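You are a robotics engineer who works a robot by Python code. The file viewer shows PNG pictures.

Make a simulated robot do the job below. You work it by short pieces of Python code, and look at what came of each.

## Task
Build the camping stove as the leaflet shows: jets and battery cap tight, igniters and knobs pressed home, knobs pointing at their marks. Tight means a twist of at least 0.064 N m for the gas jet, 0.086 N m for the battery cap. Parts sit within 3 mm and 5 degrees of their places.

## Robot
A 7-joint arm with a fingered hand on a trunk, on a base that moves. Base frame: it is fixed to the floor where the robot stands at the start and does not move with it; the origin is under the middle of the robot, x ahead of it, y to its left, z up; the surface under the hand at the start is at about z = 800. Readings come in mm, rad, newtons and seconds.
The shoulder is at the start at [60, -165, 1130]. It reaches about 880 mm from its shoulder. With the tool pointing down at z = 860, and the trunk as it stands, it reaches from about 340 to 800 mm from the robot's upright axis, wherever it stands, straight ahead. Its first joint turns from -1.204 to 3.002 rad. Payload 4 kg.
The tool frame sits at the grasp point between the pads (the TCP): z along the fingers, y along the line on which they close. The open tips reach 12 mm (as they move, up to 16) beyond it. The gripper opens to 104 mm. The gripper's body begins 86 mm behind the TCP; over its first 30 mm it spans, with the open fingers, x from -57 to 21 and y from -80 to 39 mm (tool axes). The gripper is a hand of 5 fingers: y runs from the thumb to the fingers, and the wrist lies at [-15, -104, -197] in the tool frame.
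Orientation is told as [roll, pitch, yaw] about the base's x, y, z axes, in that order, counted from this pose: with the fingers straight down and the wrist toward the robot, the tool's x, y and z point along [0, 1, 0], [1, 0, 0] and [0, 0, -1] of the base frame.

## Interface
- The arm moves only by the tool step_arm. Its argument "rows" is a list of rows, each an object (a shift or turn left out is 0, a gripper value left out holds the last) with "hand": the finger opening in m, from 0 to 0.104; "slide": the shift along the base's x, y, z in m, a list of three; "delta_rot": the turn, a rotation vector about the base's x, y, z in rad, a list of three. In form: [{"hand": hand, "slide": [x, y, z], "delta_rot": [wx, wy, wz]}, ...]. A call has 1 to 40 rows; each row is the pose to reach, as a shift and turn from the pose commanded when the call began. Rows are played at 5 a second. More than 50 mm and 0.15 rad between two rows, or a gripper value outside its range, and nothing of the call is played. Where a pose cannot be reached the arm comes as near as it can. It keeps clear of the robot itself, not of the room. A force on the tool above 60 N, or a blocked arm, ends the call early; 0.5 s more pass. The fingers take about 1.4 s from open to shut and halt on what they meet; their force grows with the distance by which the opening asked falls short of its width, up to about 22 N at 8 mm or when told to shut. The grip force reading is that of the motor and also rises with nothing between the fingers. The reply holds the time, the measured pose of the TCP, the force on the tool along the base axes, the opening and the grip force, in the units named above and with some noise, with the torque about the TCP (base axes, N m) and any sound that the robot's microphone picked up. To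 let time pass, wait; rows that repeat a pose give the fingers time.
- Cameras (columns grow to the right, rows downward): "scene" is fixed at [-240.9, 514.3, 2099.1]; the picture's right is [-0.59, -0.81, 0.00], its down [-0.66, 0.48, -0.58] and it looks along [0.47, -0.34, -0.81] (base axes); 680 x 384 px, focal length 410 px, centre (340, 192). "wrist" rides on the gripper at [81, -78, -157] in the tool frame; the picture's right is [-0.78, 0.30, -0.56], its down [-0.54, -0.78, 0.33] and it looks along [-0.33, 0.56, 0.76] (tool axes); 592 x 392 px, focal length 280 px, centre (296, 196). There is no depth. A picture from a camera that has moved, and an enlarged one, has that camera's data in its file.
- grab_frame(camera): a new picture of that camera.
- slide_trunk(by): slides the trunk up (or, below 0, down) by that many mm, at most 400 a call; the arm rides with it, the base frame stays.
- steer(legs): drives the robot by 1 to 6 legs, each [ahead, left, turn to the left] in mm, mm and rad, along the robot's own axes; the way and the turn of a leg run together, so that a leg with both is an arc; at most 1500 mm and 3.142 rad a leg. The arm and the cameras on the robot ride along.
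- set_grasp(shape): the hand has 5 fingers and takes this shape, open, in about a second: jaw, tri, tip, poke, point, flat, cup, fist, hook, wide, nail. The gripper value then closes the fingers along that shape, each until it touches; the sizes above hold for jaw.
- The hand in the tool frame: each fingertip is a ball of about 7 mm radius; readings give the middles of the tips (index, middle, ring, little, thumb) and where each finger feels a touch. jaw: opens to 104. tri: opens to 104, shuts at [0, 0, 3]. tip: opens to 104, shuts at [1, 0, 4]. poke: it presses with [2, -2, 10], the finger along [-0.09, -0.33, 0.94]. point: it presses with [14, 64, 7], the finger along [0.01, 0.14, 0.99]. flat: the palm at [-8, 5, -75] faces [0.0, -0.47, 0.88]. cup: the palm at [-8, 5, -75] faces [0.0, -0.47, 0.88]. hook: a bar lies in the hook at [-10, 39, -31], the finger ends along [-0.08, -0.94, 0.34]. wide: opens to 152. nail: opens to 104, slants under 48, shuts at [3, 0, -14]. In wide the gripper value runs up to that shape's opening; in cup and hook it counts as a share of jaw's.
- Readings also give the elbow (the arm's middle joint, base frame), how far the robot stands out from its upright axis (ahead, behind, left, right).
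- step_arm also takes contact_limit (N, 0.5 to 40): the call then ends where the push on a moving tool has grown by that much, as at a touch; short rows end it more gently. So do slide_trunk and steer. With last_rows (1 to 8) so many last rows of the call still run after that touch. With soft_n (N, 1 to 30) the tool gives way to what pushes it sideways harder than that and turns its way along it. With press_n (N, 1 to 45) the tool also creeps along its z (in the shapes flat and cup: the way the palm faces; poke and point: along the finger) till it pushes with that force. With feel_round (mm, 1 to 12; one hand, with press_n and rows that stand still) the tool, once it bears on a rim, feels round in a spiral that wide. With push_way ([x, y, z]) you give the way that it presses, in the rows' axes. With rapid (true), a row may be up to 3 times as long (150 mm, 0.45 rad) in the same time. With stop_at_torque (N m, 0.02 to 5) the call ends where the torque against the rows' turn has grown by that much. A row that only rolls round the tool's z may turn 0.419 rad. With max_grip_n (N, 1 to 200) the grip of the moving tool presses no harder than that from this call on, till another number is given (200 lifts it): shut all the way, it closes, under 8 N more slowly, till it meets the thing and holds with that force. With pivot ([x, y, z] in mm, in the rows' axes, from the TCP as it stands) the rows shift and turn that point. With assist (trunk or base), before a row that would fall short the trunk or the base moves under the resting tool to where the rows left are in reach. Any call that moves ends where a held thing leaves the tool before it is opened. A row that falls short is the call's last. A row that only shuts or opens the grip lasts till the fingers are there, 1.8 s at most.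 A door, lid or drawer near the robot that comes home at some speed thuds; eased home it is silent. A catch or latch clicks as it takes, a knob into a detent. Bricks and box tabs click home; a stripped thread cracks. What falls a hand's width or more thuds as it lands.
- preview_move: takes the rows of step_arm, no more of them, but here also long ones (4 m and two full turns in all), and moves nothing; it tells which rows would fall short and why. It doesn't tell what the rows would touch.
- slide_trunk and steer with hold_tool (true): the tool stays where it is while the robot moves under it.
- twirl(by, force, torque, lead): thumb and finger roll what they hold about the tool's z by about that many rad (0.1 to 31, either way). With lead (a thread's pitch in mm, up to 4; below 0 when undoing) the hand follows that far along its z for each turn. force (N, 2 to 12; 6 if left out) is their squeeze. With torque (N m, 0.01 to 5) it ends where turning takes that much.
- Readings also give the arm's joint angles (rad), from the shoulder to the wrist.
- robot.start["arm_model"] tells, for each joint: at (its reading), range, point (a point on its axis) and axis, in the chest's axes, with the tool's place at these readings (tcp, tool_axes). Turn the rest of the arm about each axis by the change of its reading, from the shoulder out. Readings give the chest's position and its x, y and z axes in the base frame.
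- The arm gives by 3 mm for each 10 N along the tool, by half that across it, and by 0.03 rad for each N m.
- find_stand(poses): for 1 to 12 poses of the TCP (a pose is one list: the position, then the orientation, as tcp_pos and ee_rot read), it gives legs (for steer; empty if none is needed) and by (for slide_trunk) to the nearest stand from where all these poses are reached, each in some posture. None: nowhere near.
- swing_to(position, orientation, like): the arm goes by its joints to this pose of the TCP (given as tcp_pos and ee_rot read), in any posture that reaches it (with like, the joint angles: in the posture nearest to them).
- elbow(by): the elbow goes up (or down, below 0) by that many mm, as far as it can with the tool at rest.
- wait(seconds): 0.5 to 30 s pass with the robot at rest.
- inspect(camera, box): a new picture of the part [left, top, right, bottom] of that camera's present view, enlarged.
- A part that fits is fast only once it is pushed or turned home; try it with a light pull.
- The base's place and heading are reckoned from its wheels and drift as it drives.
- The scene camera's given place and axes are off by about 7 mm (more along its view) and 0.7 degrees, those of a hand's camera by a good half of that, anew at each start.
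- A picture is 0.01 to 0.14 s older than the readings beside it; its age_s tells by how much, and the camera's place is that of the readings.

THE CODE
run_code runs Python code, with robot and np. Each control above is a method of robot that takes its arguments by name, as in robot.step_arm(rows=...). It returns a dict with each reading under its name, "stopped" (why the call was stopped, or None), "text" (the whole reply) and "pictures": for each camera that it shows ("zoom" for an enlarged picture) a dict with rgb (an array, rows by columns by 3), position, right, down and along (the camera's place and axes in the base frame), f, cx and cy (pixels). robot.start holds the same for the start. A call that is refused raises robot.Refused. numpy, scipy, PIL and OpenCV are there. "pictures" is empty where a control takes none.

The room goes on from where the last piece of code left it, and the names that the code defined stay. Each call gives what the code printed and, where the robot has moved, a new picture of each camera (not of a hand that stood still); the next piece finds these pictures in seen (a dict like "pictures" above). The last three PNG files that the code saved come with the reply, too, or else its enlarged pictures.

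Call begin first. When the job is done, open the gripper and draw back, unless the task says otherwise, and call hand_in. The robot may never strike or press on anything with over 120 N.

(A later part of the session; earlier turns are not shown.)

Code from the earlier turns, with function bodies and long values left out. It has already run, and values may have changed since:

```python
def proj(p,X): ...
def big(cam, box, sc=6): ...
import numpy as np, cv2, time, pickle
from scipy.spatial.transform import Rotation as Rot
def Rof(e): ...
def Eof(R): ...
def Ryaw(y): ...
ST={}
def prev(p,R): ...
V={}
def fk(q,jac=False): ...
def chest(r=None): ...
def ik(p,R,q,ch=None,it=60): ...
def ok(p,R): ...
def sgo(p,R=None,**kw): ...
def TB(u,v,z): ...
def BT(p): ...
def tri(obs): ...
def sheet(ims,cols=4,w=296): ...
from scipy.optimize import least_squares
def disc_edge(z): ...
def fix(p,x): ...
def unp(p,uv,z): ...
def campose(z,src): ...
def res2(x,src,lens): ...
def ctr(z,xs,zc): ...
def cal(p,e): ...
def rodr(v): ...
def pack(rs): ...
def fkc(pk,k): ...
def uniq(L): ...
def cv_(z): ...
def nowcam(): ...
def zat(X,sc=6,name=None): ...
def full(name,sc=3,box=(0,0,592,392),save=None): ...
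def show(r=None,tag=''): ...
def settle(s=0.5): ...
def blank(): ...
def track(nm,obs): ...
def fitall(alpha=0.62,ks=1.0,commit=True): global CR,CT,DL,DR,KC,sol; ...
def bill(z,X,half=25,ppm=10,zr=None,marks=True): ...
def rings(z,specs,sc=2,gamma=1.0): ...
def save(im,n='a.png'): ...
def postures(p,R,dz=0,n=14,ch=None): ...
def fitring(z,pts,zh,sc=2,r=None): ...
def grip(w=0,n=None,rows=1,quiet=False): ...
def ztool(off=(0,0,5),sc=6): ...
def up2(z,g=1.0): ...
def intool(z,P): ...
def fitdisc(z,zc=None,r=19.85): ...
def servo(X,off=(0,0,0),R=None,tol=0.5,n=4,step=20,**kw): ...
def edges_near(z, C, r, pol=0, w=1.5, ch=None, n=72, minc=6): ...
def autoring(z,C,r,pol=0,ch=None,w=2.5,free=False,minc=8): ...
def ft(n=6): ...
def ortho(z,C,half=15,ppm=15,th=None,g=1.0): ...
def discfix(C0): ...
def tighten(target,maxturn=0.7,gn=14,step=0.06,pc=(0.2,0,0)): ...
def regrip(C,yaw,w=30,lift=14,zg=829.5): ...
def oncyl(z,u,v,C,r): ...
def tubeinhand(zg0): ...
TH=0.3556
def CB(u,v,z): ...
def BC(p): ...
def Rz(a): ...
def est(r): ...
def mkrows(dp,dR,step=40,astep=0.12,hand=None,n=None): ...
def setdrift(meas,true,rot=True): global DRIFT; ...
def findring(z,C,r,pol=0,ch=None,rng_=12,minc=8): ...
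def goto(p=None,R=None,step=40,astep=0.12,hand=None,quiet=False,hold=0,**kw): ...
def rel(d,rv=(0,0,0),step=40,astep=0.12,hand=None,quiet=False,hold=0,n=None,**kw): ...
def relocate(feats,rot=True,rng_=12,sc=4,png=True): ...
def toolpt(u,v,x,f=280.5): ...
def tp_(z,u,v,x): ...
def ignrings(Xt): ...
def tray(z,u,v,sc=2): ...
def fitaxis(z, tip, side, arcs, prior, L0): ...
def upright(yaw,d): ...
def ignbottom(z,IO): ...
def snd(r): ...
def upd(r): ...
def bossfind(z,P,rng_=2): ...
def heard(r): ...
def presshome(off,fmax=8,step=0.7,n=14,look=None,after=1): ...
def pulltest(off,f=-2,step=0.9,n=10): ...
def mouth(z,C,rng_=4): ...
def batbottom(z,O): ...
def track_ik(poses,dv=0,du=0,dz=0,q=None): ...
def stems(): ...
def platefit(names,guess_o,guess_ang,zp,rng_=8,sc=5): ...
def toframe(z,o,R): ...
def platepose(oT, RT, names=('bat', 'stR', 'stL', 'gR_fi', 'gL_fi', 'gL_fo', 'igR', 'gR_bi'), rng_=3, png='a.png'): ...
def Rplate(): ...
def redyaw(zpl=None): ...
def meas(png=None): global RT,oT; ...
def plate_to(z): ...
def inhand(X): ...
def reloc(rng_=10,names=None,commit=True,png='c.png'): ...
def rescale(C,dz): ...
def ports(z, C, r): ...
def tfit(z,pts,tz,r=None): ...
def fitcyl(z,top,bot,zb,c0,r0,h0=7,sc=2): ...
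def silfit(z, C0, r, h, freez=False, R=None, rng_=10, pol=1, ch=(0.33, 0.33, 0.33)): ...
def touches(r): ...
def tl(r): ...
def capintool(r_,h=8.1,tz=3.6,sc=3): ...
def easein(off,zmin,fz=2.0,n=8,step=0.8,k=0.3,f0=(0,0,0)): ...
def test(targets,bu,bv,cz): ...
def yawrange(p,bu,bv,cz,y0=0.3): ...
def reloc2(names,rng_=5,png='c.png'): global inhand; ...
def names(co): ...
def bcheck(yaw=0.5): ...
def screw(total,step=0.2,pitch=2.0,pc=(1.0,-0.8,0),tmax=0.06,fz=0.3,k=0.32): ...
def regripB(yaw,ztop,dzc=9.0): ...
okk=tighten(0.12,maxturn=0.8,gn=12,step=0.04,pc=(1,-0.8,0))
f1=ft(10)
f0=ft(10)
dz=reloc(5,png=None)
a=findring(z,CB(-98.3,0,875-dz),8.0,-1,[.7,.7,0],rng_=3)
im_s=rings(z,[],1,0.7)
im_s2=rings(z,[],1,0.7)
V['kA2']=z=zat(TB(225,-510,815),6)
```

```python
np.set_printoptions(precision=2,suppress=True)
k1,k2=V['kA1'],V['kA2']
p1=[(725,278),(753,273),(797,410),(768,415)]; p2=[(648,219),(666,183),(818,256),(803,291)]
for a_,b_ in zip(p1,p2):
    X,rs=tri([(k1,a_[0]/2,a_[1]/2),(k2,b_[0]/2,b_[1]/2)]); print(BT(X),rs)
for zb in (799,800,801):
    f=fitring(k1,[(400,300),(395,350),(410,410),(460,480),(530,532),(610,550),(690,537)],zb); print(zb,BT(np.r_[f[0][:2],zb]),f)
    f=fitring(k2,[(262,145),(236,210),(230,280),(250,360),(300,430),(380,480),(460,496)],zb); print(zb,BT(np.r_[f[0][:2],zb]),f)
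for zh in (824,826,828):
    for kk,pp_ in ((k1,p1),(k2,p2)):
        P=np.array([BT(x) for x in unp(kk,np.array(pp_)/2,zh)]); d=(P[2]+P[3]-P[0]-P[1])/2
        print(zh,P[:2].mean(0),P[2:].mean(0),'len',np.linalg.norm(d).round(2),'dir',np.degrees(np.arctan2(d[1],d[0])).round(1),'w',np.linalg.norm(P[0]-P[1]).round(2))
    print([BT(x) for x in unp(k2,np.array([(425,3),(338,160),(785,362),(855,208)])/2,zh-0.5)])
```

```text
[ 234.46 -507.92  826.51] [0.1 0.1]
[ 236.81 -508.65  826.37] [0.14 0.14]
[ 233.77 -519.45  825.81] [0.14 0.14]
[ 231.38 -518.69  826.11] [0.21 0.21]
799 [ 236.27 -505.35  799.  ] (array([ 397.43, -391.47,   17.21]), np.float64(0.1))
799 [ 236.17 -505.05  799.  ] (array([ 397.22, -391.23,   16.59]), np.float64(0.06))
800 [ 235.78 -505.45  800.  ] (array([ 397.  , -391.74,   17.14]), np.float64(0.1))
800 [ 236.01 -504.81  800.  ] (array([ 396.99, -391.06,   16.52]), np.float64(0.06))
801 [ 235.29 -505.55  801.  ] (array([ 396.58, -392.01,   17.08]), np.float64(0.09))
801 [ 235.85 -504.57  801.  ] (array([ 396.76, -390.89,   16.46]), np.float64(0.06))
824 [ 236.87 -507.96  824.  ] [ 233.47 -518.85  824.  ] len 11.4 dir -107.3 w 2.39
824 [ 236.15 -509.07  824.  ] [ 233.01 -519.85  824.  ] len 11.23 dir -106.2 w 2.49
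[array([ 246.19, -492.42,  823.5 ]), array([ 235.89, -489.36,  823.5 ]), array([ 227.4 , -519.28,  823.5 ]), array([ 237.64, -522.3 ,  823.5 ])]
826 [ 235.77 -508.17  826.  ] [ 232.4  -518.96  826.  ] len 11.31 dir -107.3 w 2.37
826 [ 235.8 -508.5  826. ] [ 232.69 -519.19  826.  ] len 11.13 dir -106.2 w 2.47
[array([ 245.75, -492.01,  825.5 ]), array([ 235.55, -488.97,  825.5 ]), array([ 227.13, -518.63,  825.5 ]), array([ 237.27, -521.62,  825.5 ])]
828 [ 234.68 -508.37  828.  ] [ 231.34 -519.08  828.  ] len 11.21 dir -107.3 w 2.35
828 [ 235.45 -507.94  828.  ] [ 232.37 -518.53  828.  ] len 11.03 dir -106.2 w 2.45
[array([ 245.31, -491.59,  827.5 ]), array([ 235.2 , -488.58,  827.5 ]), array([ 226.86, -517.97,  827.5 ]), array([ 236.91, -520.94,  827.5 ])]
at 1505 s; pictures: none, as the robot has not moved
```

```python
def pointer(z,zh,thr=0.62):
    im=z['rgb'].astype(float); m=((im[...,1]>thr*im[...,0])&(im[...,2]>0.55*im[...,0])).astype(np.uint8)
    red=((im[...,0]>2.0*im[...,1])&(im[...,0]>40)).astype(np.uint8)
    n,lab,st,ce=cv2.connectedComponentsWithStats(m); best=None
    for k in range(1,n):
        if not 150<st[k,4]<12000: continue
        mk=(lab==k).astype(np.uint8); ring=cv2.dilate(mk,np.ones((11,11),np.uint8))-cv2.dilate(mk,np.ones((5,5),np.uint8))
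        fr=red[ring>0].mean()
        if fr>0.75 and (best is None or st[k,4]>best[0]): best=(st[k,4],k)
    ys,xs=np.nonzero(lab==best[1]); P=unp(z,np.c_[xs,ys]+.5,zh); c=P.mean(0)
    w,v=np.linalg.eigh(np.cov((P-c)[:,:2].T)); d=v[:,1]
    ry,rx=np.nonzero(red); rc=unp(z,[[rx.mean(),ry.mean()]],zh-6)[0]
    if d@(c-rc)[:2]<0: d=-d
    return c,np.r_[d,0],np.sqrt(12*w[::-1])
Rk=Ryaw(TH-0.29)
grip(28,quiet=True)
servo(TB(236.4,-505.2,845),(0.3,0,3.6),Rk,n=3,contact_limit=3)
z=ztool((0,0,25),5); c_,d_,L_=pointer(z,826); print(BT(c_-d_*8.9),np.degrees(np.arctan2(d_[1],d_[0])-TH),L_)
Kc=c_-d_*8.9
save(rings(z,[(np.r_[Kc[:2],800],17),(np.r_[Kc[:2],826],1,(255,255,0))],2,0.8),'a.png')
```

```text
servo 2 err [-0.65  1.12  0.39] rot [ 4.12 -2.86  0.63] mrad
[ 236.46 -505.21  826.  ] -106.57808429146664 [11.22  2.55]
at 1512 s; pictures: scene, wrist, a.png
```

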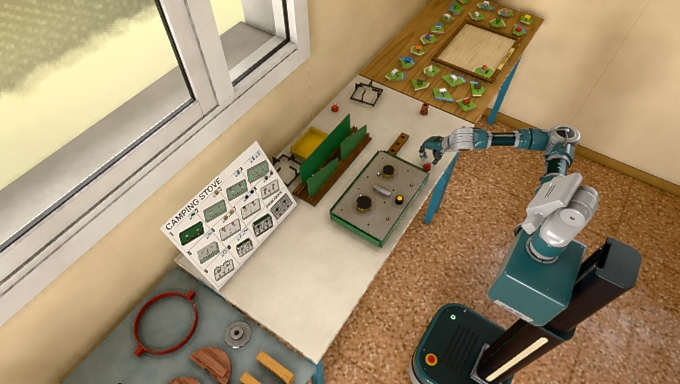

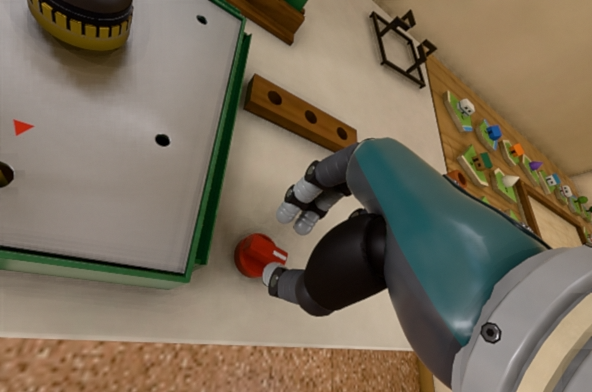

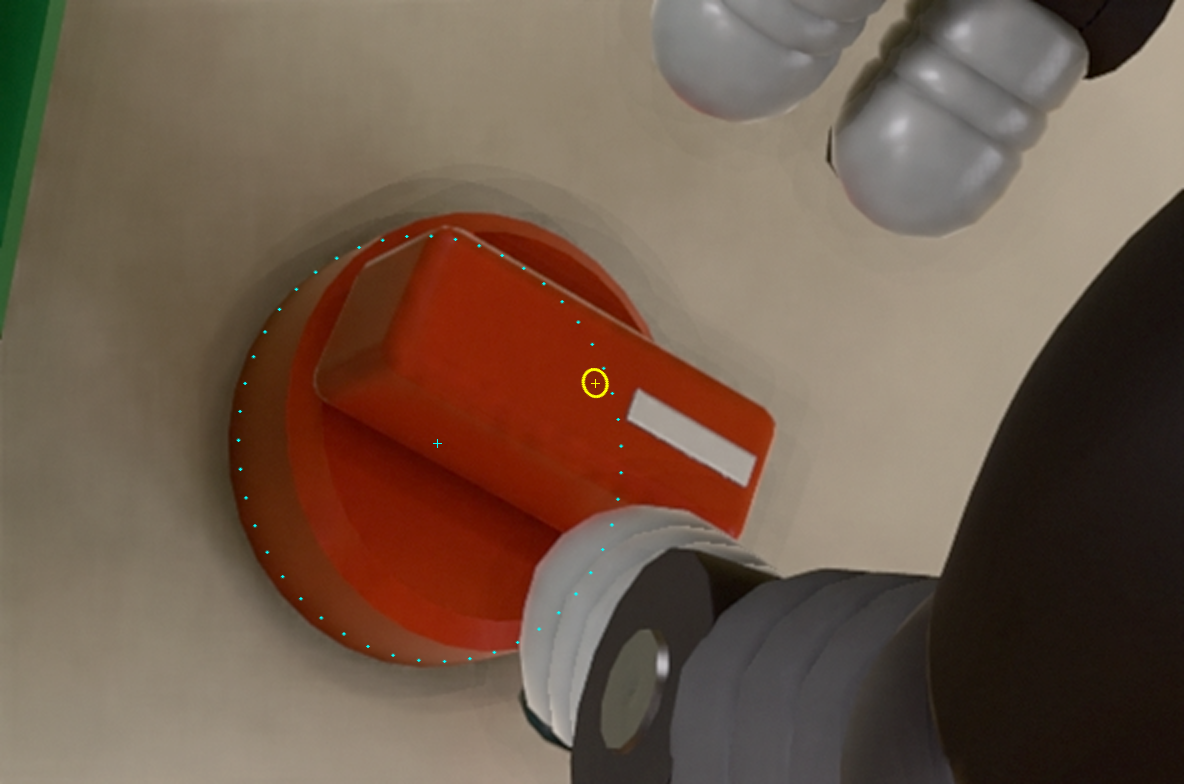

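```python
grip(20,quiet=True); settle()
servo((Kc[0],Kc[1],836),(0.3,-0.3,3.6),Rk,n=3,contact_limit=2)
r=rel((0,0,-20),step=2,contact_limit=2,quiet=True); r=settle(); tl(r)
rel((0,0,1.0),quiet=True)
r=grip(0,4,quiet=True); r=grip(0,10,quiet=True); r=settle(); tl(r); zg=ST['p'][2]
r=rel((0,0,25),step=8,quiet=True); r=settle(); tl(r)
z=ztool((0,0,8),5); V['kAh']=z; save(rings(z,[],2,0.8),'a.png'); print(zg)
```

```text
servo 2 err [0.06 0.29 0.29] rot [-6.68 -4.18  2.09] mrad
 t 1520.0 p [ 398.5 -391.5  822.8] e [0.01 0.   0.06] raw [396.8, -381.0, 822.0] F [0.5, -0.1, 1.7] T [0.01, 0.02, 0.03] w 20.7 g 0.0 stop: stopped in row 10: the force on the tool changed by as much as was asked; the commanded pose now lies on the row's line, as far along as the tool got
    | touch: [-, -, -, -, [0.8, -15.9, 8.9]]
    | stops so far: 1, the hardest at 63 N
    | stopped in row 10: the force on the tool changed by as much as was asked; the commanded pose now lies on the row's line, as far along as the tool got
1520.5 822.3 [-0.22, -0.1, 1.9] 18.2 0.0 [[-0.1, -15.9, 9.9]] [[8.9, 16.2, 4.2], [-8.9, 17.4, 4.1], [-0.1, -18.5, 3.8]]
1523.0 824.1 [-0.52, 0.44, 3.43] 14.5 4.6 [[4.5, 12.9, 10.8], [-0.3, -12.7, 8.1]] [[7.4, 11.4, 3.3], [-9.1, 13.8, 3.8], [-0.1, -14.9, 1.8]]
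1524.7 846.2 [-0.02, -0.24, -0.55] 13.1 6.7 [[8.1, 5.7, 4.6], [-9.3, 7.3, 2.4], [1.2, -7.8, 3.4]] [[7.8, 10.8, 4.3], [-8.0, 13.3, 3.3], [0.0, -11.8, 1.4]]
824.0552532641744
at 1525 s; pictures: scene, wrist, a.png
```

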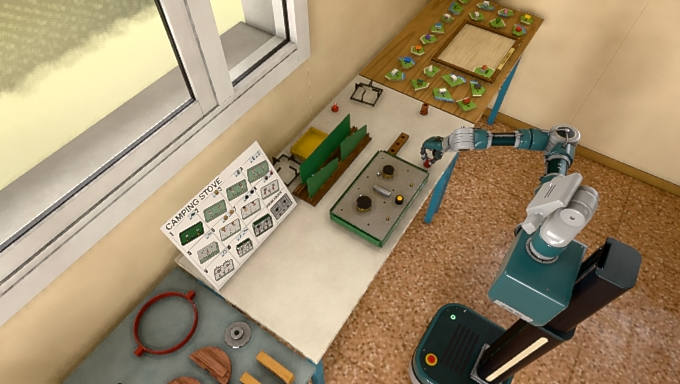

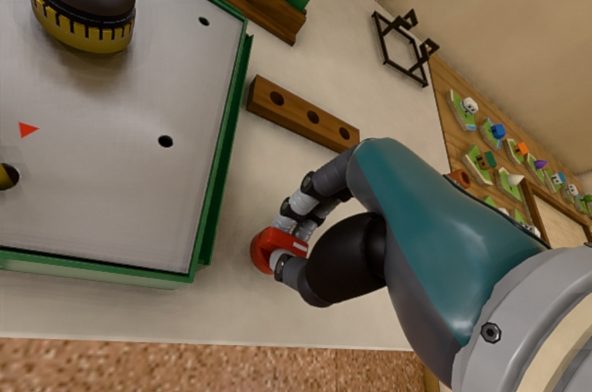

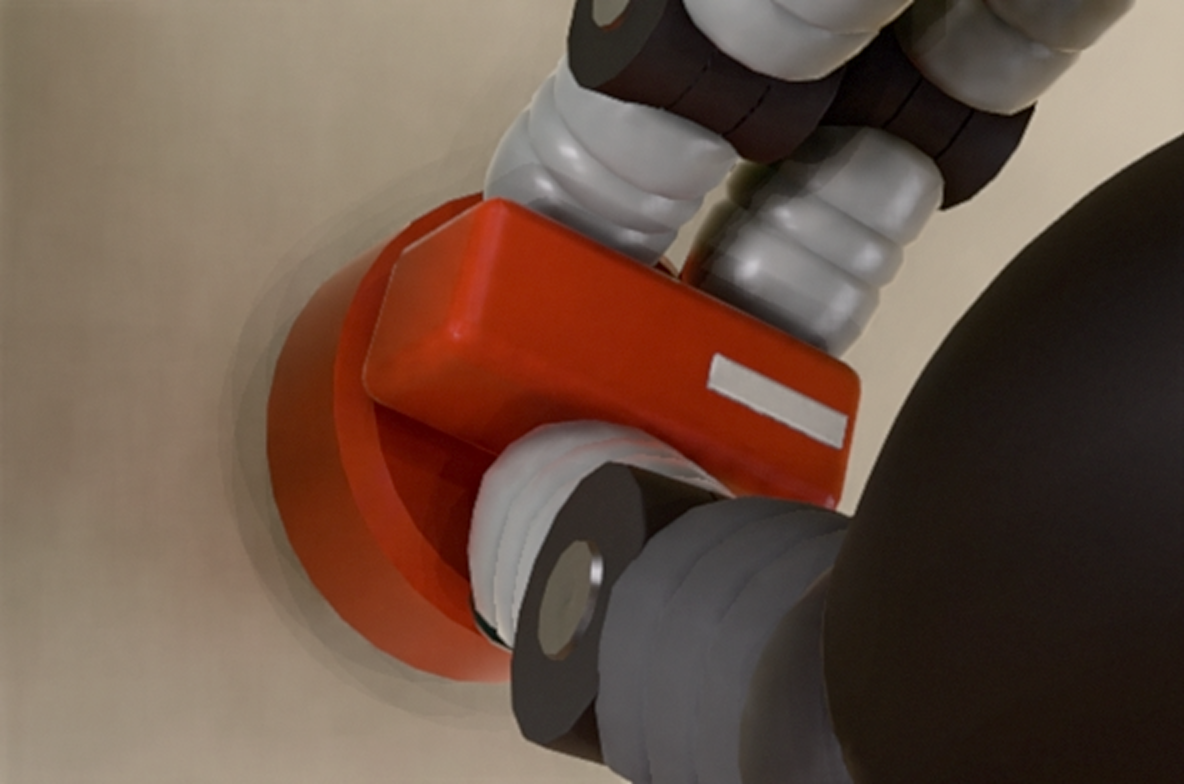

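```python
e1=[(540,135),(470,190),(438,280),(455,370),(520,465),(610,508),(700,510),(845,330),(820,245)]
for zh in (809,811,813):
    f=fitring(k1,e1,zh); print(zh,BT(np.r_[f[0][:2],zh]),f)
def knobpose(z,ptr,botp,edgep,r_e=17.0,z_e=10.8,x0=None):
    M=np.array([[3.3,1.22,26.2],[3.3,-1.22,26.2],[14.5,-1.22,26.2],[14.5,1.22,26.2]])
    a=np.linspace(0,2*np.pi,720); cir=np.c_[np.cos(a),np.sin(a),0*a]
    def pose(y): return y[:3],Rot.from_rotvec(y[3:]).as_matrix()
    def res(y):
        p,R=pose(y); out=list((proj(z,p+M@R.T)*2-np.array(ptr)).ravel())
        for pts,r_,h in ((botp,17.0,0),(edgep,r_e,z_e)):
            uv=proj(z,p+(cir*r_+[0,0,h])@R.T)*2
            for q in pts:
                d=np.linalg.norm(uv-q,axis=1); k=d.argmin(); t=uv[(k+1)%720]-uv[k-1]; t/=np.linalg.norm(t); out.append(t[0]*(q[1]-uv[k,1])-t[1]*(q[0]-uv[k,0]))
        return np.array(out)
    R0_=z['tR']@np.array([[-1,0,0],[0,1,0],[0,0,-1.]])
    y0=np.r_[z['tp']+z['tR']@[0,0,23],Rot.from_matrix(R0_).as_rotvec()]
    f=least_squares(res,y0,x_scale=[1,1,1,.05,.05,.05]); p,R=pose(f.x)
    return z['tR'].T@(p-z['tp']),z['tR'].T@R,f.fun.std()
z=V['kAh']
for r_e,z_e in ((17,10.8),(16.8,11.5)):
    o,Rk_t,e_=knobpose(z,[(717,353),(708,385),(843,447),(848,418)],[(310,295),(278,360),(267,430),(280,520),(330,605),(400,662),(470,681)],[(400,232),(355,295),(335,380),(345,470),(390,560),(450,620)],r_e,z_e)
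    print(o,'x',Rk_t[:,0].round(3),'z',Rk_t[:,2].round(3),e_)
```

```text
809 [ 236.27 -505.46  809.  ] (array([ 397.47, -391.58,   16.93]), np.float64(0.11))
811 [ 235.25 -505.67  811.  ] (array([ 396.58, -392.13,   16.8 ]), np.float64(0.11))
813 [ 234.23 -505.89  813.  ] (array([ 395.7 , -392.69,   16.67]), np.float64(0.11))
[ 1.05 -1.74 21.22] x [-0.99  0.11 -0.03] z [ 0.03  0.05 -1.  ] 2.0659589470712287
[ 1.72 -2.34 18.89] x [-0.99  0.12 -0.06] z [ 0.06  0.01 -1.  ] 2.9463635213917363
at 1525 s; pictures: none, as the robot has not moved
```

```python
np.set_printoptions(precision=3,suppress=True)
for r_e,z_e in ((16.95,9.3),(16.95,9.8),(16.95,10.2)):
    o,Rk_t,e_=knobpose(z,[(717,353),(708,385),(843,447),(848,418)],[(310,295),(278,360),(267,430),(280,520),(330,605),(400,662),(470,681)],[(400,232),(355,295),(335,380),(345,470),(390,560),(450,620)],r_e,z_e)
    print(o,'x',Rk_t[:,0].round(3),'z',Rk_t[:,2].round(3),e_)
# same fit on the knob as it stood on the table (should be upright)
k1['tp']=k1.get('tp'); 
z1=dict(k1); z1['tp']=TB(236.4,-505.2,823); z1['tR']=Rk
for z_e in (9.3,9.8,10.2):
    o1,R1,e_=knobpose(z1,[(753,273),(725,278),(768,415),(797,410)],[(400,300),(395,350),(410,410),(460,480),(530,532),(610,550),(690,537)],e1,16.95,z_e); print(o1,R1[:,0],R1[:,2],e_)
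```

```text
[ 0.377 -1.119 23.843] x [-0.995  0.099  0.017] z [-0.008  0.09  -0.996] 2.054427311010956
[ 0.622 -1.341 22.889] x [-0.995  0.104  0.001] z [ 0.006  0.074 -0.997] 1.74807896658327
[ 0.823 -1.524 22.126] x [-0.994  0.107 -0.011] z [ 0.018  0.061 -0.998] 1.744085046467894
[-1.177 -1.498 20.868] [-0.999 -0.031 -0.03 ] [ 0.03   0.026 -0.999] 1.7302861106288538
[-1.085 -1.322 21.586] [-0.999 -0.02  -0.032] [ 0.031  0.027 -0.999] 1.6538917283022099
[-1.004 -1.168 22.174] [-0.999 -0.01  -0.032] [ 0.032  0.027 -0.999] 1.9733760751279465
at 1525 s; pictures: none, as the robot has not moved
```

```python
np.set_printoptions(precision=2,suppress=True)
r=rel((0,0,-28),step=2.5,contact_limit=2,quiet=True); r=settle(); tl(r); zt_=ST['p'][2]
grip(22,quiet=True); rel((0,0,18),step=6,quiet=True); settle()
z=ztool((0,0,22),5); c_,d_,L_=pointer(z,826); ang=np.arctan2(d_[1],d_[0]); print(BT(c_-d_*8.9),np.degrees(ang-TH),L_)
Kc=c_-d_*8.9; Rk=Ryaw(ang+np.pi/2)
save(rings(z,[(np.r_[Kc[:2],800],17),(np.r_[Kc[:2],826],1,(255,255,0))],1,0.8),'b.png')
servo((Kc[0],Kc[1],822.2),(0.3,-0.3,3.6),Rk,n=4,step=5,contact_limit=2)
r=grip(0,4,quiet=True); r=settle(); tl(r); r=grip(0,10,quiet=True); r=settle(); r=settle(); tl(r); zg=ST['p'][2]
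z=ztool((0,0,8),5); save(rings(z,[],2,0.8),'a.png'); V['kAt']=z
```

```text
t 1527.5 p [ 398.2 -391.   824.2] e [0.01 0.01 0.07] raw [396.9, -381.2, 824.9] F [0.6, -0.1, 0.5] T [-0.03, 0.0, 0.02] w 11.4 g 7.8 stop: stopped in row 12: the force on the tool changed by as much as was asked; the commanded pose now lies on the row's line, as far along as the tool got
    | touch: [[8.5, 6.5, 4.7], [-10.7, 7.2, 2.7], -, -, [0.4, -6.2, 2.4]]
    | stops so far: 1, the hardest at 63 N
    | stopped in row 12: the force on the tool changed by as much as was asked; the commanded pose now lies on the row's line, as far along as the tool got
1528.1 824.0 [0.11, -0.28, -0.15] 10.7 7.1 [[7.7, 6.0, 4.3], [-10.5, 7.2, 3.3], [-0.2, -5.4, 2.4]] [[8.6, 11.4, 4.2], [-8.7, 13.3, 2.6], [-0.2, -11.6, 2.7]]
[ 237.38 -506.17  826.  ] -102.10294179179147 [11.21  2.54]
servo 3 err [-0.5   0.73 -0.63] rot [ 0.57  2.46 -1.77] mrad
1537.3 826.5 [-0.16, -0.12, 0.46] 6.9 3.7 [[8.8, 3.6, 5.1], [-9.4, 6.0, 4.5], [-0.6, -7.6, 3.2]] [[9.0, 9.0, 4.8], [-9.3, 11.1, 4.5], [0.7, -13.3, 2.3]]
1538.9 826.5 [-0.04, 0.01, 0.34] 7.2 9.2 [[7.8, 3.4, 4.2], [-10.8, 4.9, 3.0], [-0.2, -6.7, 3.2]] [[8.7, 9.7, 3.3], [-9.3, 11.1, 4.5], [0.3, -12.8, 2.2]]
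at 1539 s; pictures: scene, wrist, b.png, a.png
```

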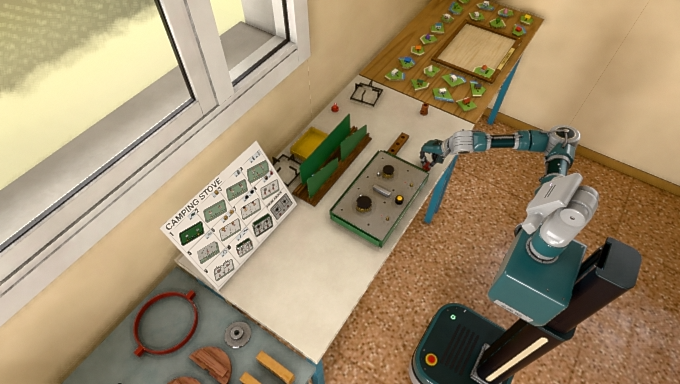

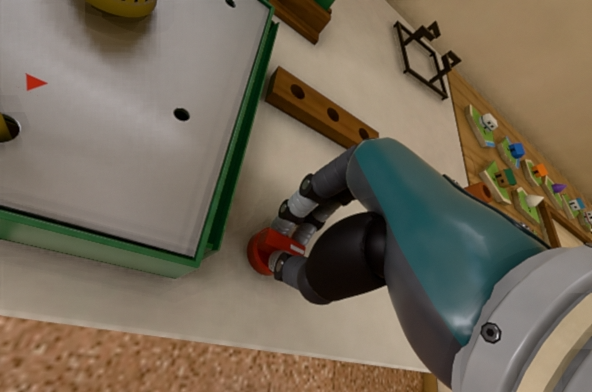

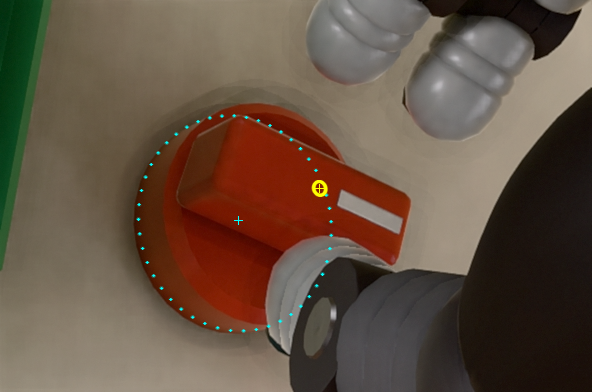

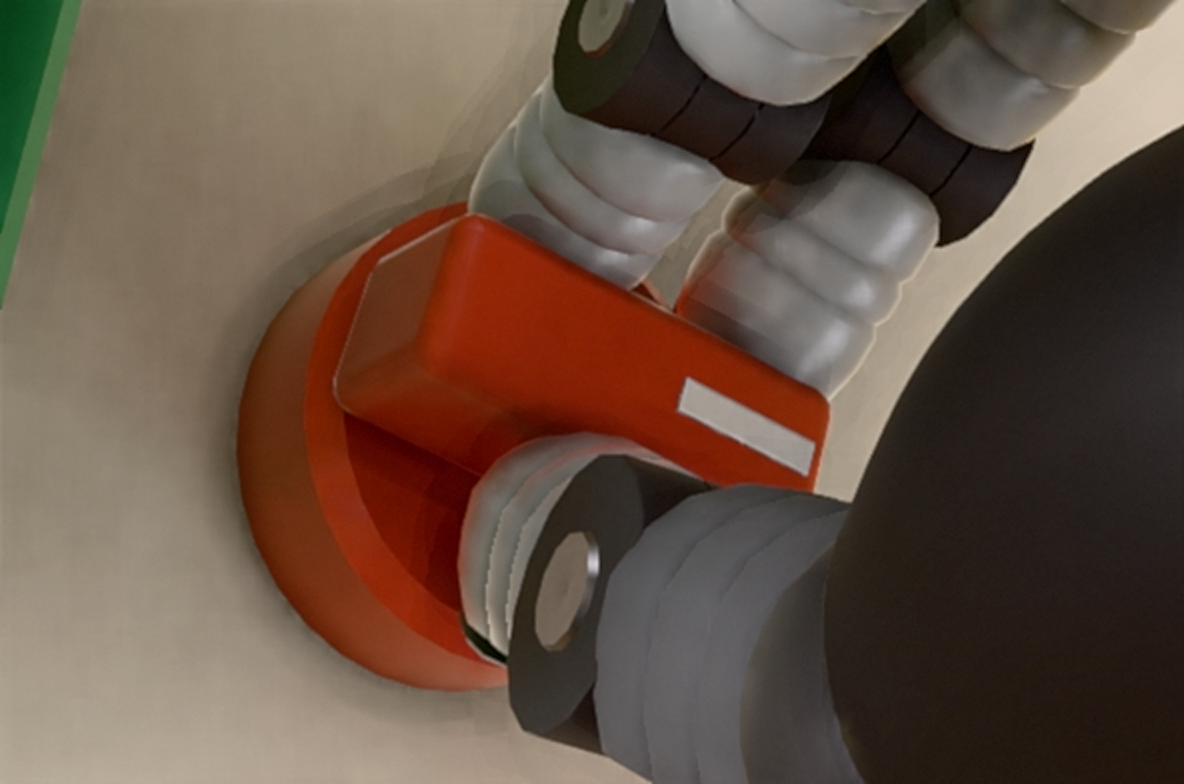

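```python
np.set_printoptions(precision=3,suppress=True)
print(knobpose(V['kAt'],[(688,378),(678,411),(808,475),(815,443)],[(290,297),(252,365),(237,445),(250,530),(295,610),(370,668),(450,690)],[(385,235),(330,305),(305,400),(315,485),(360,575),(430,637)],16.95,9.8))
r=rel((0,0,30),step=8,quiet=True); r=settle(); tl(r)
z=ztool((0,0,8),5); V['kAh']=z; save(rings(z,[],2,0.8),'a.png')
```

```text
(array([ 1.488, -1.681, 25.918]), array([[-0.996,  0.087, -0.025],
       [ 0.086,  0.995,  0.044],
       [ 0.029,  0.042, -0.999]]), np.float64(1.7482167478419468))
1540.7 856.5 [0.21, 0.12, -0.06] 7.6 10.1 [[8.2, 4.2, 4.5], [-10.2, 6.1, 3.9], [-0.2, -6.8, 2.3]] [[8.7, 9.7, 3.3], [-9.3, 11.1, 4.5], [-1.4, -12.7, 3.0]]
at 1541 s; pictures: scene, wrist, a.png
```

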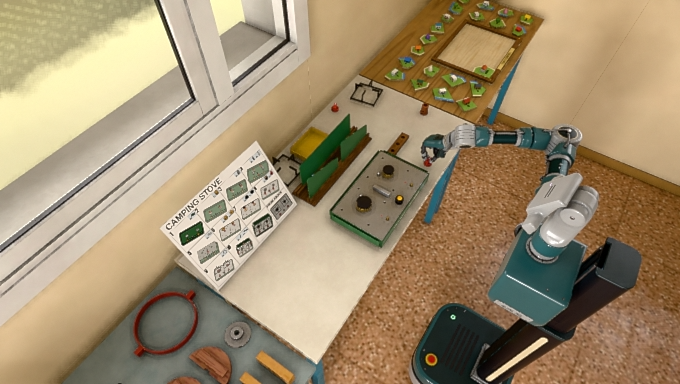

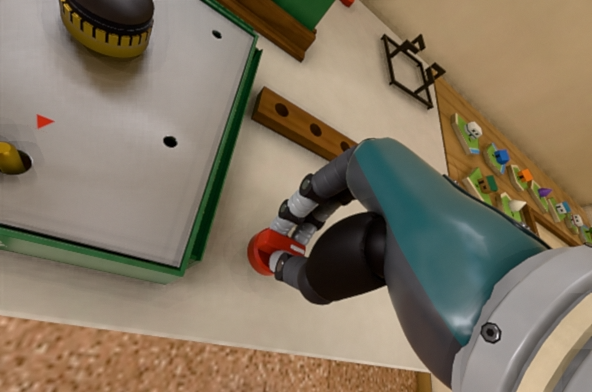

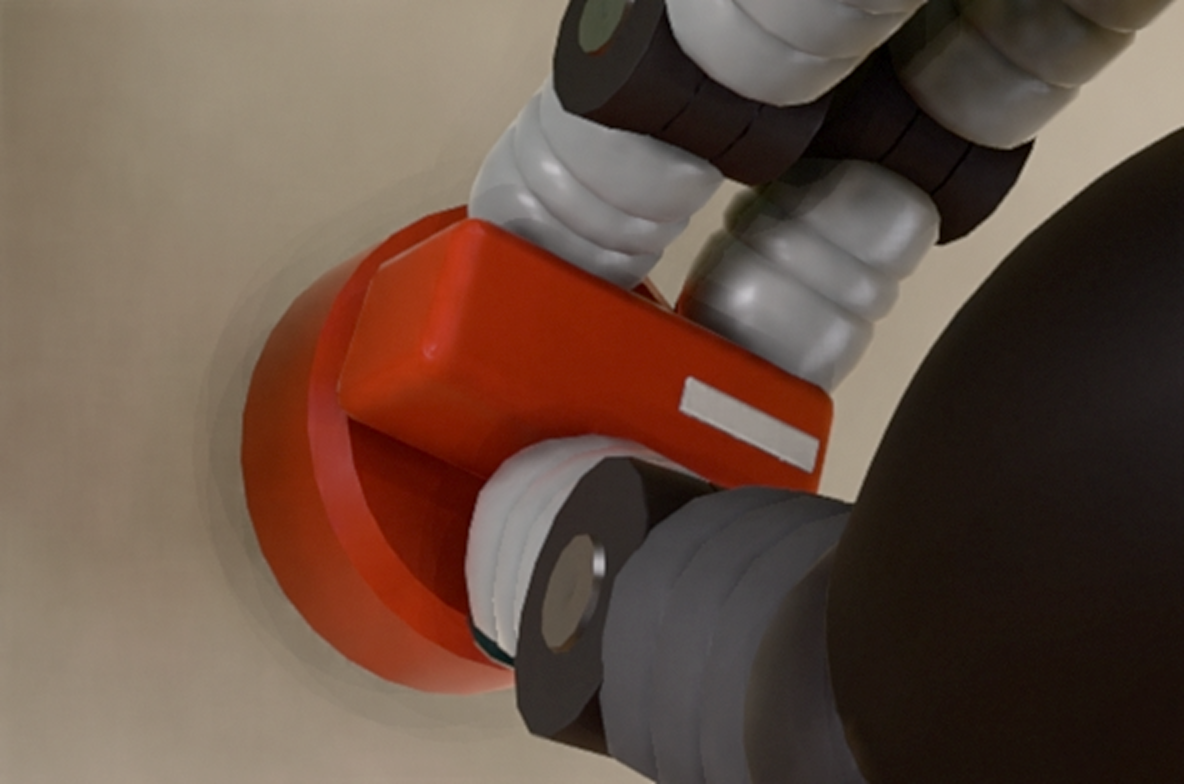

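```python
def knobintool(tzb):
    z=ztool((0,0,8),5); tp,tR=z['tp'],z['tR']; q=toframe(z,tp,tR); q['rgb']=z['rgb']
    im=z['rgb'].astype(float); red=cv2.GaussianBlur(im[...,0]/(im[...,1]+4),(0,0),1.0)
    pts=[]
    for y in range(150,335,12):
        row=red[y]; x=np.nonzero(row>1.55)[0]
        if len(x): pts.append((x[0]*2,y*2+1))
    fb=fitring(q,pts,tzb,r=17.0)
    # pointer
    zz=dict(z); c,d,L=pointer(z,(tp+tR@[-9,0,tzb-26.2])[2]); 
    ct=tR.T@(c-d*8.9-tp); dt=tR.T@d
    return np.r_[fb[0],tzb],ct,dt,fb[1],rings(z,[(tp+tR@np.r_[fb[0],tzb],17),(c-d*8.9,1,(255,255,0))],1,0.8)
np.set_printoptions(precision=2,suppress=True)
ob,ct,dt,e_,im0=knobintool(26.3); print(ob,ct,np.degrees(np.arctan2(dt[1],-dt[0])),e_)
def knobR(dt): return Ryaw(TH+np.arctan2(-dt[0],dt[1]))
Rp=knobR(dt); print(Eof(Rp)[2]-TH, BC(Rp@dt)-BC(np.zeros(3)))
rel((0,0,60),quiet=True)
sgo(CB(-102.6,-90,912)+Rp@np.array([-26,6,0]),Rp,step=30,astep=0.1,quiet=True); r=settle(); tl(r)
dz=reloc2(['gL_fo','gR_fi','gR_bi','gR_fo','gL_fi','gR_bo'])
ob,ct,dt,e_,im1=knobintool(26.3); print(ob,ct,np.degrees(np.arctan2(dt[1],-dt[0])),e_)
z=zat(CB(-102.6,-90,860),8); V['stR']=z
save(sheet([im0,im1],2,592),'b.png')
save(rings(z,[(CB(-102.6,-90,865-dz),2.7),(CB(-102,-90,848-dz),6.5,(255,0,255))],2,0.8),'a.png')
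```

```text
[ 0.78 -1.57 26.3 ] [ 0.68 -0.28  0.1 ] 5.009304975928509 0.09
1.4833674617284092 [ 1. -0. -0.]
1545.8 912.4 [0.02, -0.22, -0.19] 7.6 9.9 [[7.7, 4.7, 3.6], [-10.1, 6.7, 3.2], [0.4, -7.1, 3.4]] [[8.7, 9.7, 3.3], [-9.3, 11.1, 4.5], [-1.4, -12.7, 3.0]]
['gL_fo', 'gR_fo', 'gL_fi', 'gR_bo'] dz 0.61
drift [  6.83 -11.22  -9.11] res [-0.1   0.18  0.33 -0.07  0.13 -0.07 -0.36 -0.04]
[29.45 -8.65 26.3 ] [ 0.7  -0.22  0.09] 5.048058915382081 4.97
at 1546 s; pictures: scene, wrist, c.png, b.png, a.png
```

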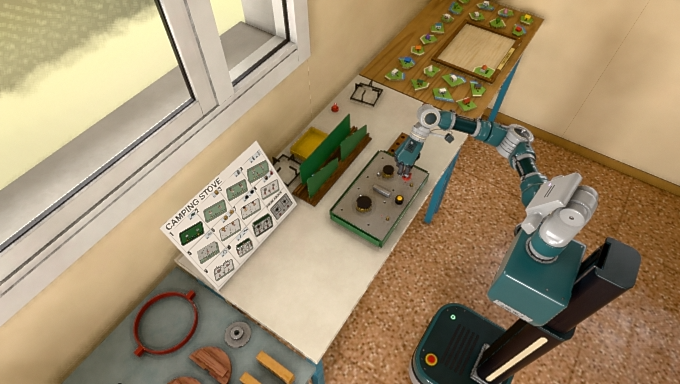

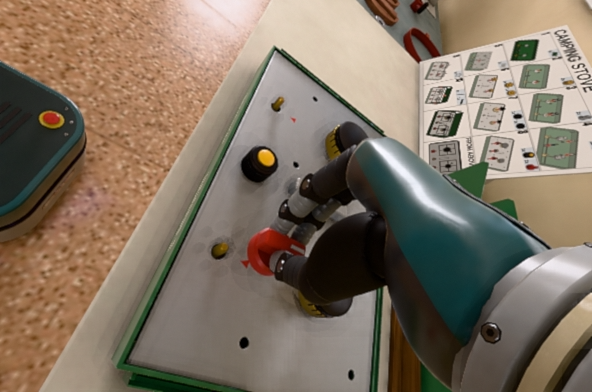

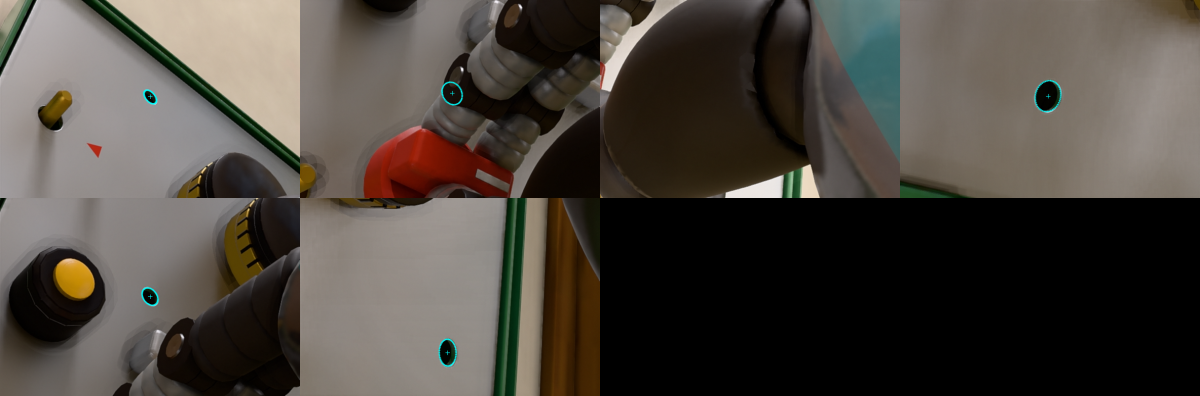

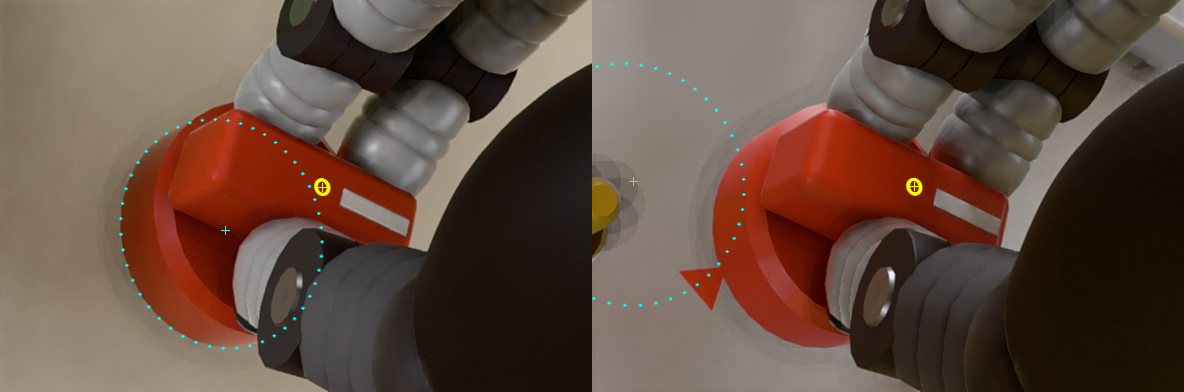

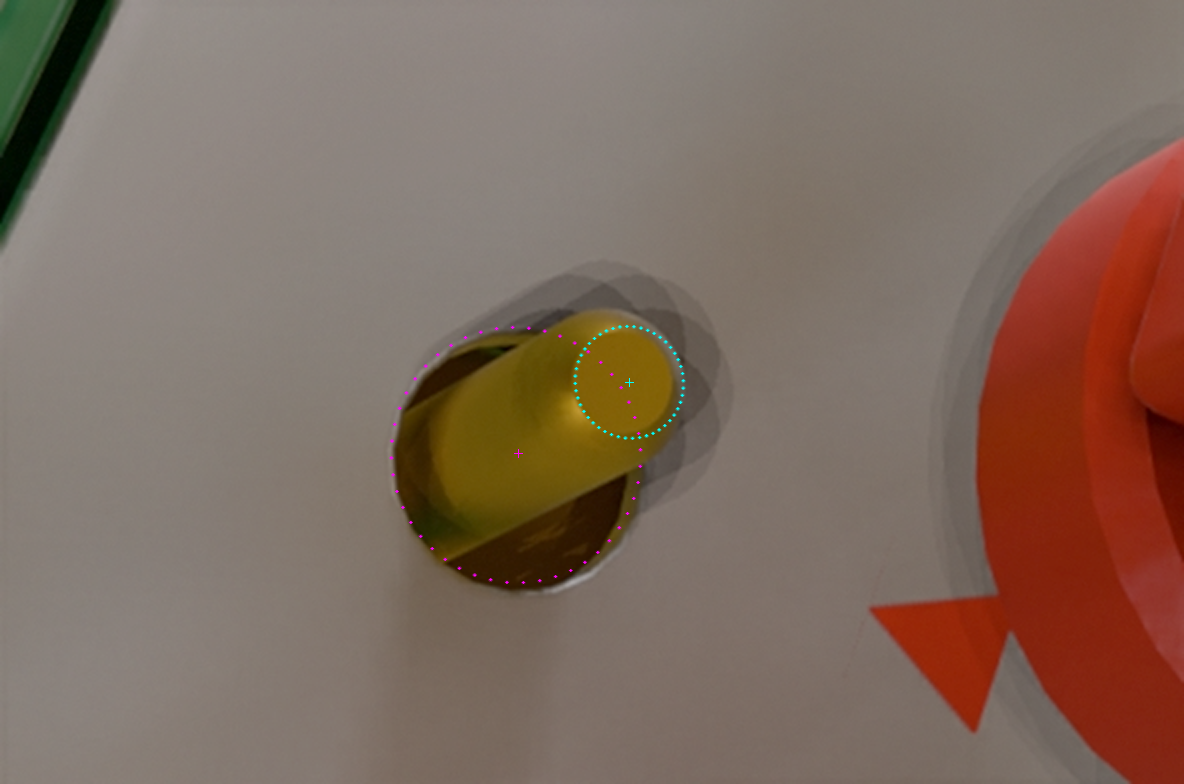

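```python
offK=np.array([0.8,-1.2,26.5]); SK=(-102.75,-90.0)
goto(CB(*SK,878-dz)-Rp@offK,Rp,step=20,quiet=True)
servo(CB(*SK,869-dz),offK,Rp,tol=0.4,n=4,contact_limit=3)
r=rel((0,0,-22),step=1.5,contact_limit=2.0,quiet=True); r=settle(); print(BC(ST['p']+ST['R']@offK)+[0,0,dz]); tl(r)
z=ztool((0,0,10),5); save(rings(z,[],2,0.8),'a.png')
```

```text
servo 1 err [0.06 0.31 0.57] rot [-1.5  -0.92 -2.76] mrad
 t 1551.2 p [ 345.9 -252.3  876.9] e [ 0.   -0.    1.84] raw [342.0, -242.2, 878.0] F [0.2, -0.2, -0.2] T [-0.02, 0.01, -0.01] w 7.1 g 10.3 stop: stopped in row 14: the force on the tool changed by as much as was asked; the commanded pose now lies on the row's line, as far along as the tool got
    | touch: [[7.8, 4.3, 4.2], [-8.8, 6.4, 4.4], -, -, [-0.2, -7.5, 2.7]]
    | stops so far: 1, the hardest at 63 N
    | stopped in row 14: the force on the tool changed by as much as was asked; the commanded pose now lies on the row's line, as far along as the tool got
[-103.09  -90.18  850.99]
1551.7 876.9 [-0.08, 0.44, -0.06] 7.1 9.9 [[8.1, 3.9, 3.6], [-8.7, 5.5, 3.7], [0.2, -6.9, 2.8]] [[9.2, 8.1, 3.9], [-9.3, 11.1, 4.5], [-0.7, -13.7, 2.3]]
at 1552 s; pictures: scene, wrist, a.png
```

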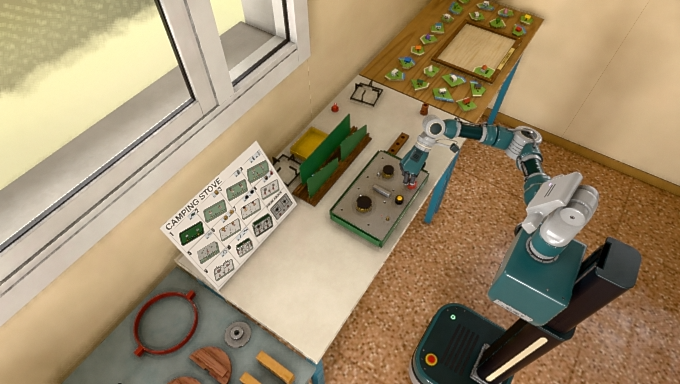

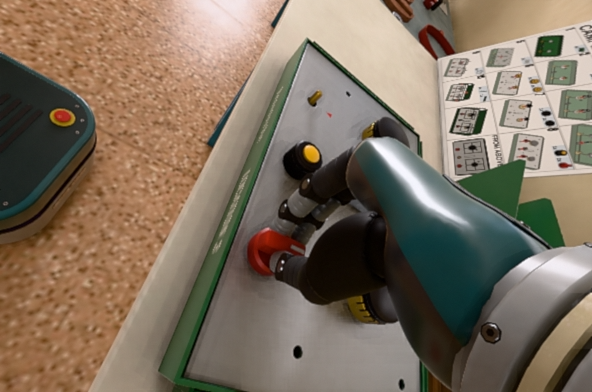

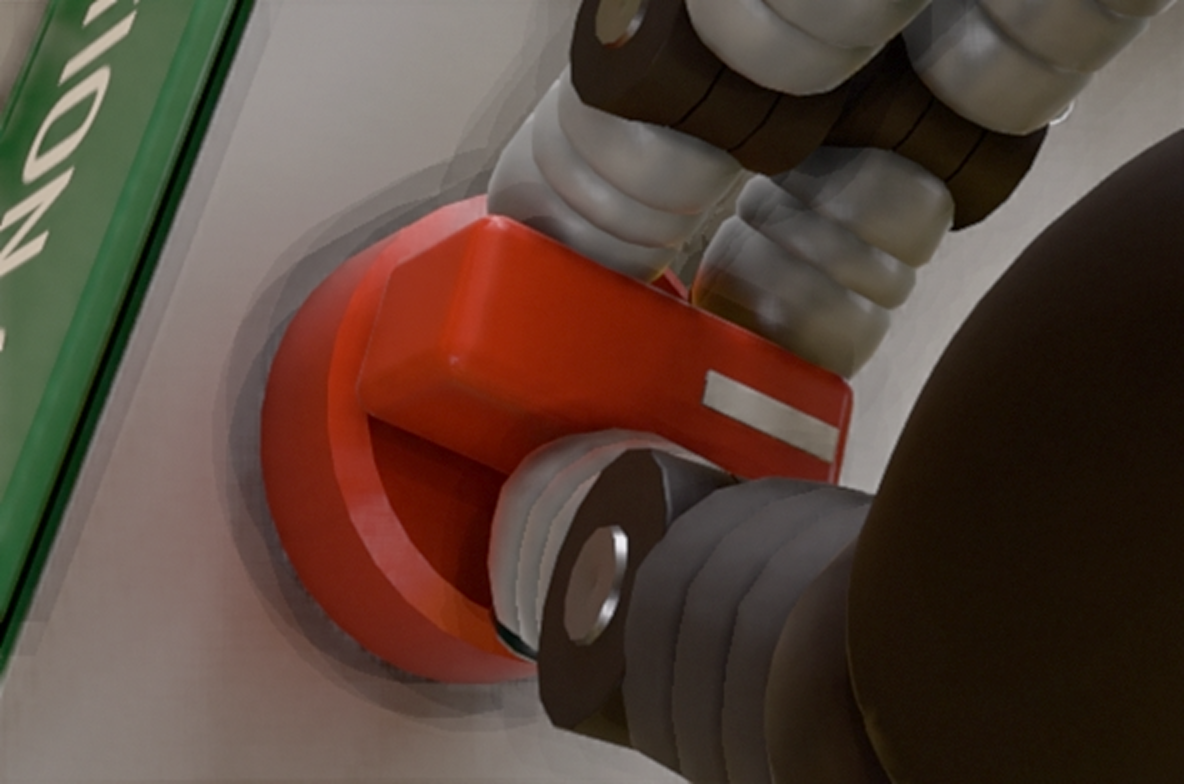

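```python
def ptrang(zh):
    z=ztool((0,0,8),5); c,d,L=pointer(z,zh); return np.degrees(np.arctan2(d[1],d[0])-TH),BC(c-d*8.9),L
a_,c_,L_=ptrang(ST['p'][2]); print(a_,c_,L_)
if abs(a_)>0.8:
    rel((0,0,0),(0,0,-np.radians(a_)),quiet=True,pivot=list(ST['R']@offK)); settle(); print(ptrang(ST['p'][2]))
got=presshome(offK,fmax=9,step=0.7,n=14,after=1); print(got)
print(ptrang(ST['p'][2]))
z=ztool((0,0,10),5); save(rings(z,[],2,0.8),'a.png')
```

```text
1.5141374721466936 [-102.84  -89.65  876.88] [11.19  2.51]
(np.float64(-0.48014871937640946), array([-103.13,  -91.18,  877.72]), array([11.19,  2.55]))
[-103.25  -91.49  851.22] 878.7 [0.83 1.38 1.6 ] 9.8 5.4 []
   >>> 1554.0 heard: snap
[-102.58  -91.21  851.  ] 878.2 [1.47 1.3  4.  ] 10.2 5.4 ['heard: snap']
[-102.62  -91.02  850.26] 877.8 [1.06 1.84 5.1 ] 9.8 7.3 []
True
(np.float64(-0.8076280324744471), array([-101.98,  -90.03,  876.76]), array([11.17,  2.54]))
at 1555 s; pictures: scene, wrist, a.png
```

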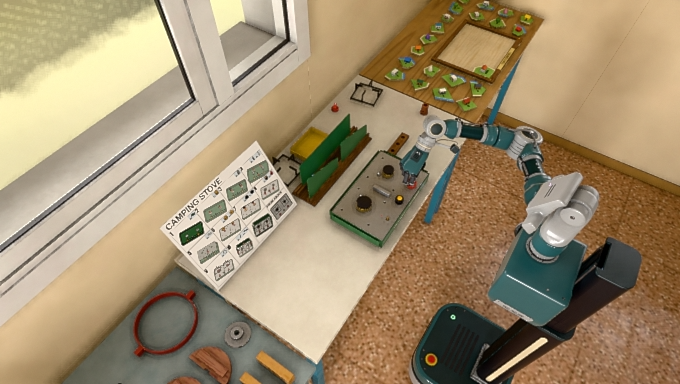

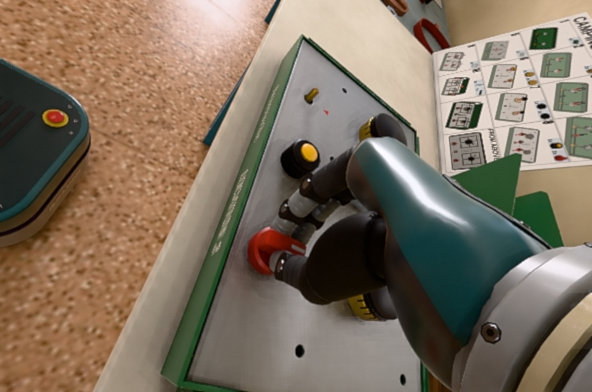

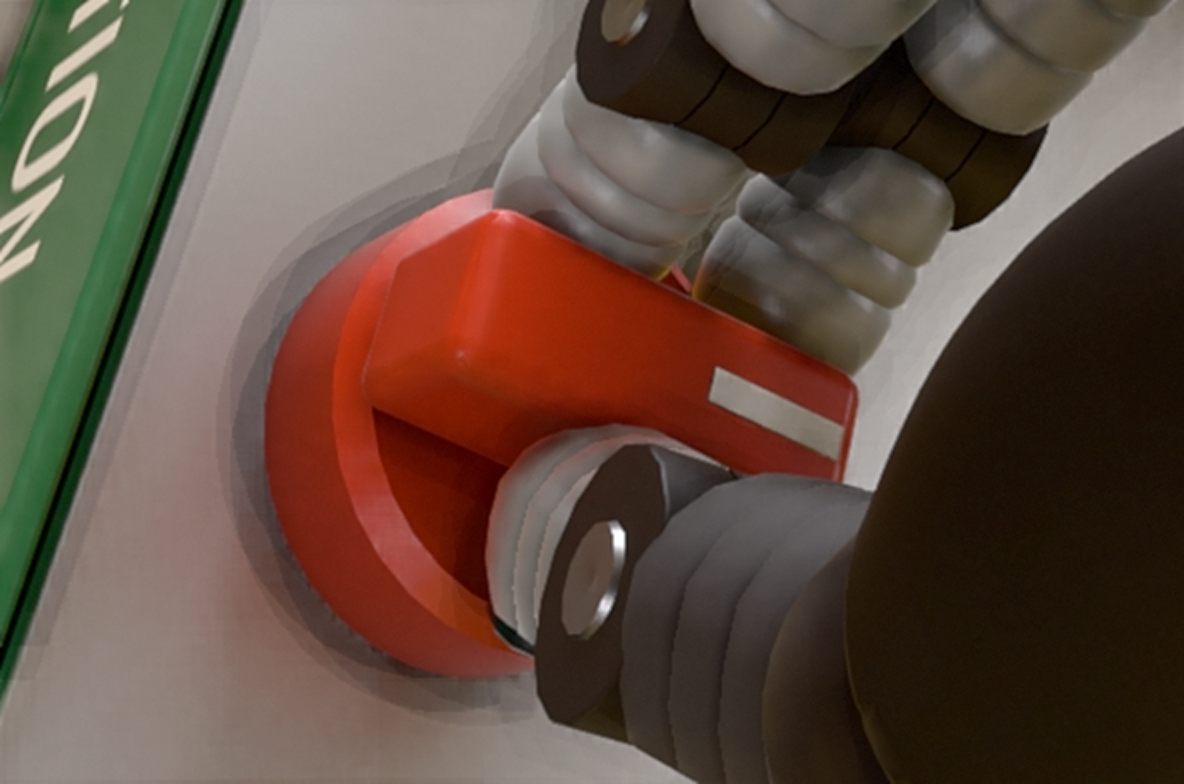

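```python
pulltest(offK,f=-1.8,step=0.9,n=8)
grip(24,quiet=True); rel((0,0,25),step=8,quiet=True)
sgo(CB(-95,-120,910),Ryaw(TH+0.5),quiet=True); settle()
dz=reloc(5,png=None)
z=zat(CB(-95,-90,865),4.5)
for zh in (876,877.5):
    c_,d_,L_=pointer(z,zh-dz); print(zh,BC(c_-d_*8.9),np.degrees(np.arctan2(d_[1],d_[0])-TH),L_)
save(rings(z,[(CB(*SK,850-dz),17)],2,0.8),'a.png')
```

```text
pull 4 [-102.7   -90.72  851.81] [1.33, 3.23, -3.68]
['gL_fi', 'gL_bi', 'gR_fi', 'gR_bi'] dz -0.87
drift [  6.25 -10.32  -9.41] res [ 0.07 -0.07  0.08  0.08 -0.06 -0.02 -0.09  0.01]
876 [-101.62  -89.51  876.87] -0.5064465406725528 [11.39  2.64]
877.5 [-102.46  -89.5   878.37] -0.5064465406725274 [11.3   2.62]
at 1565 s; pictures: scene, wrist, a.png
```

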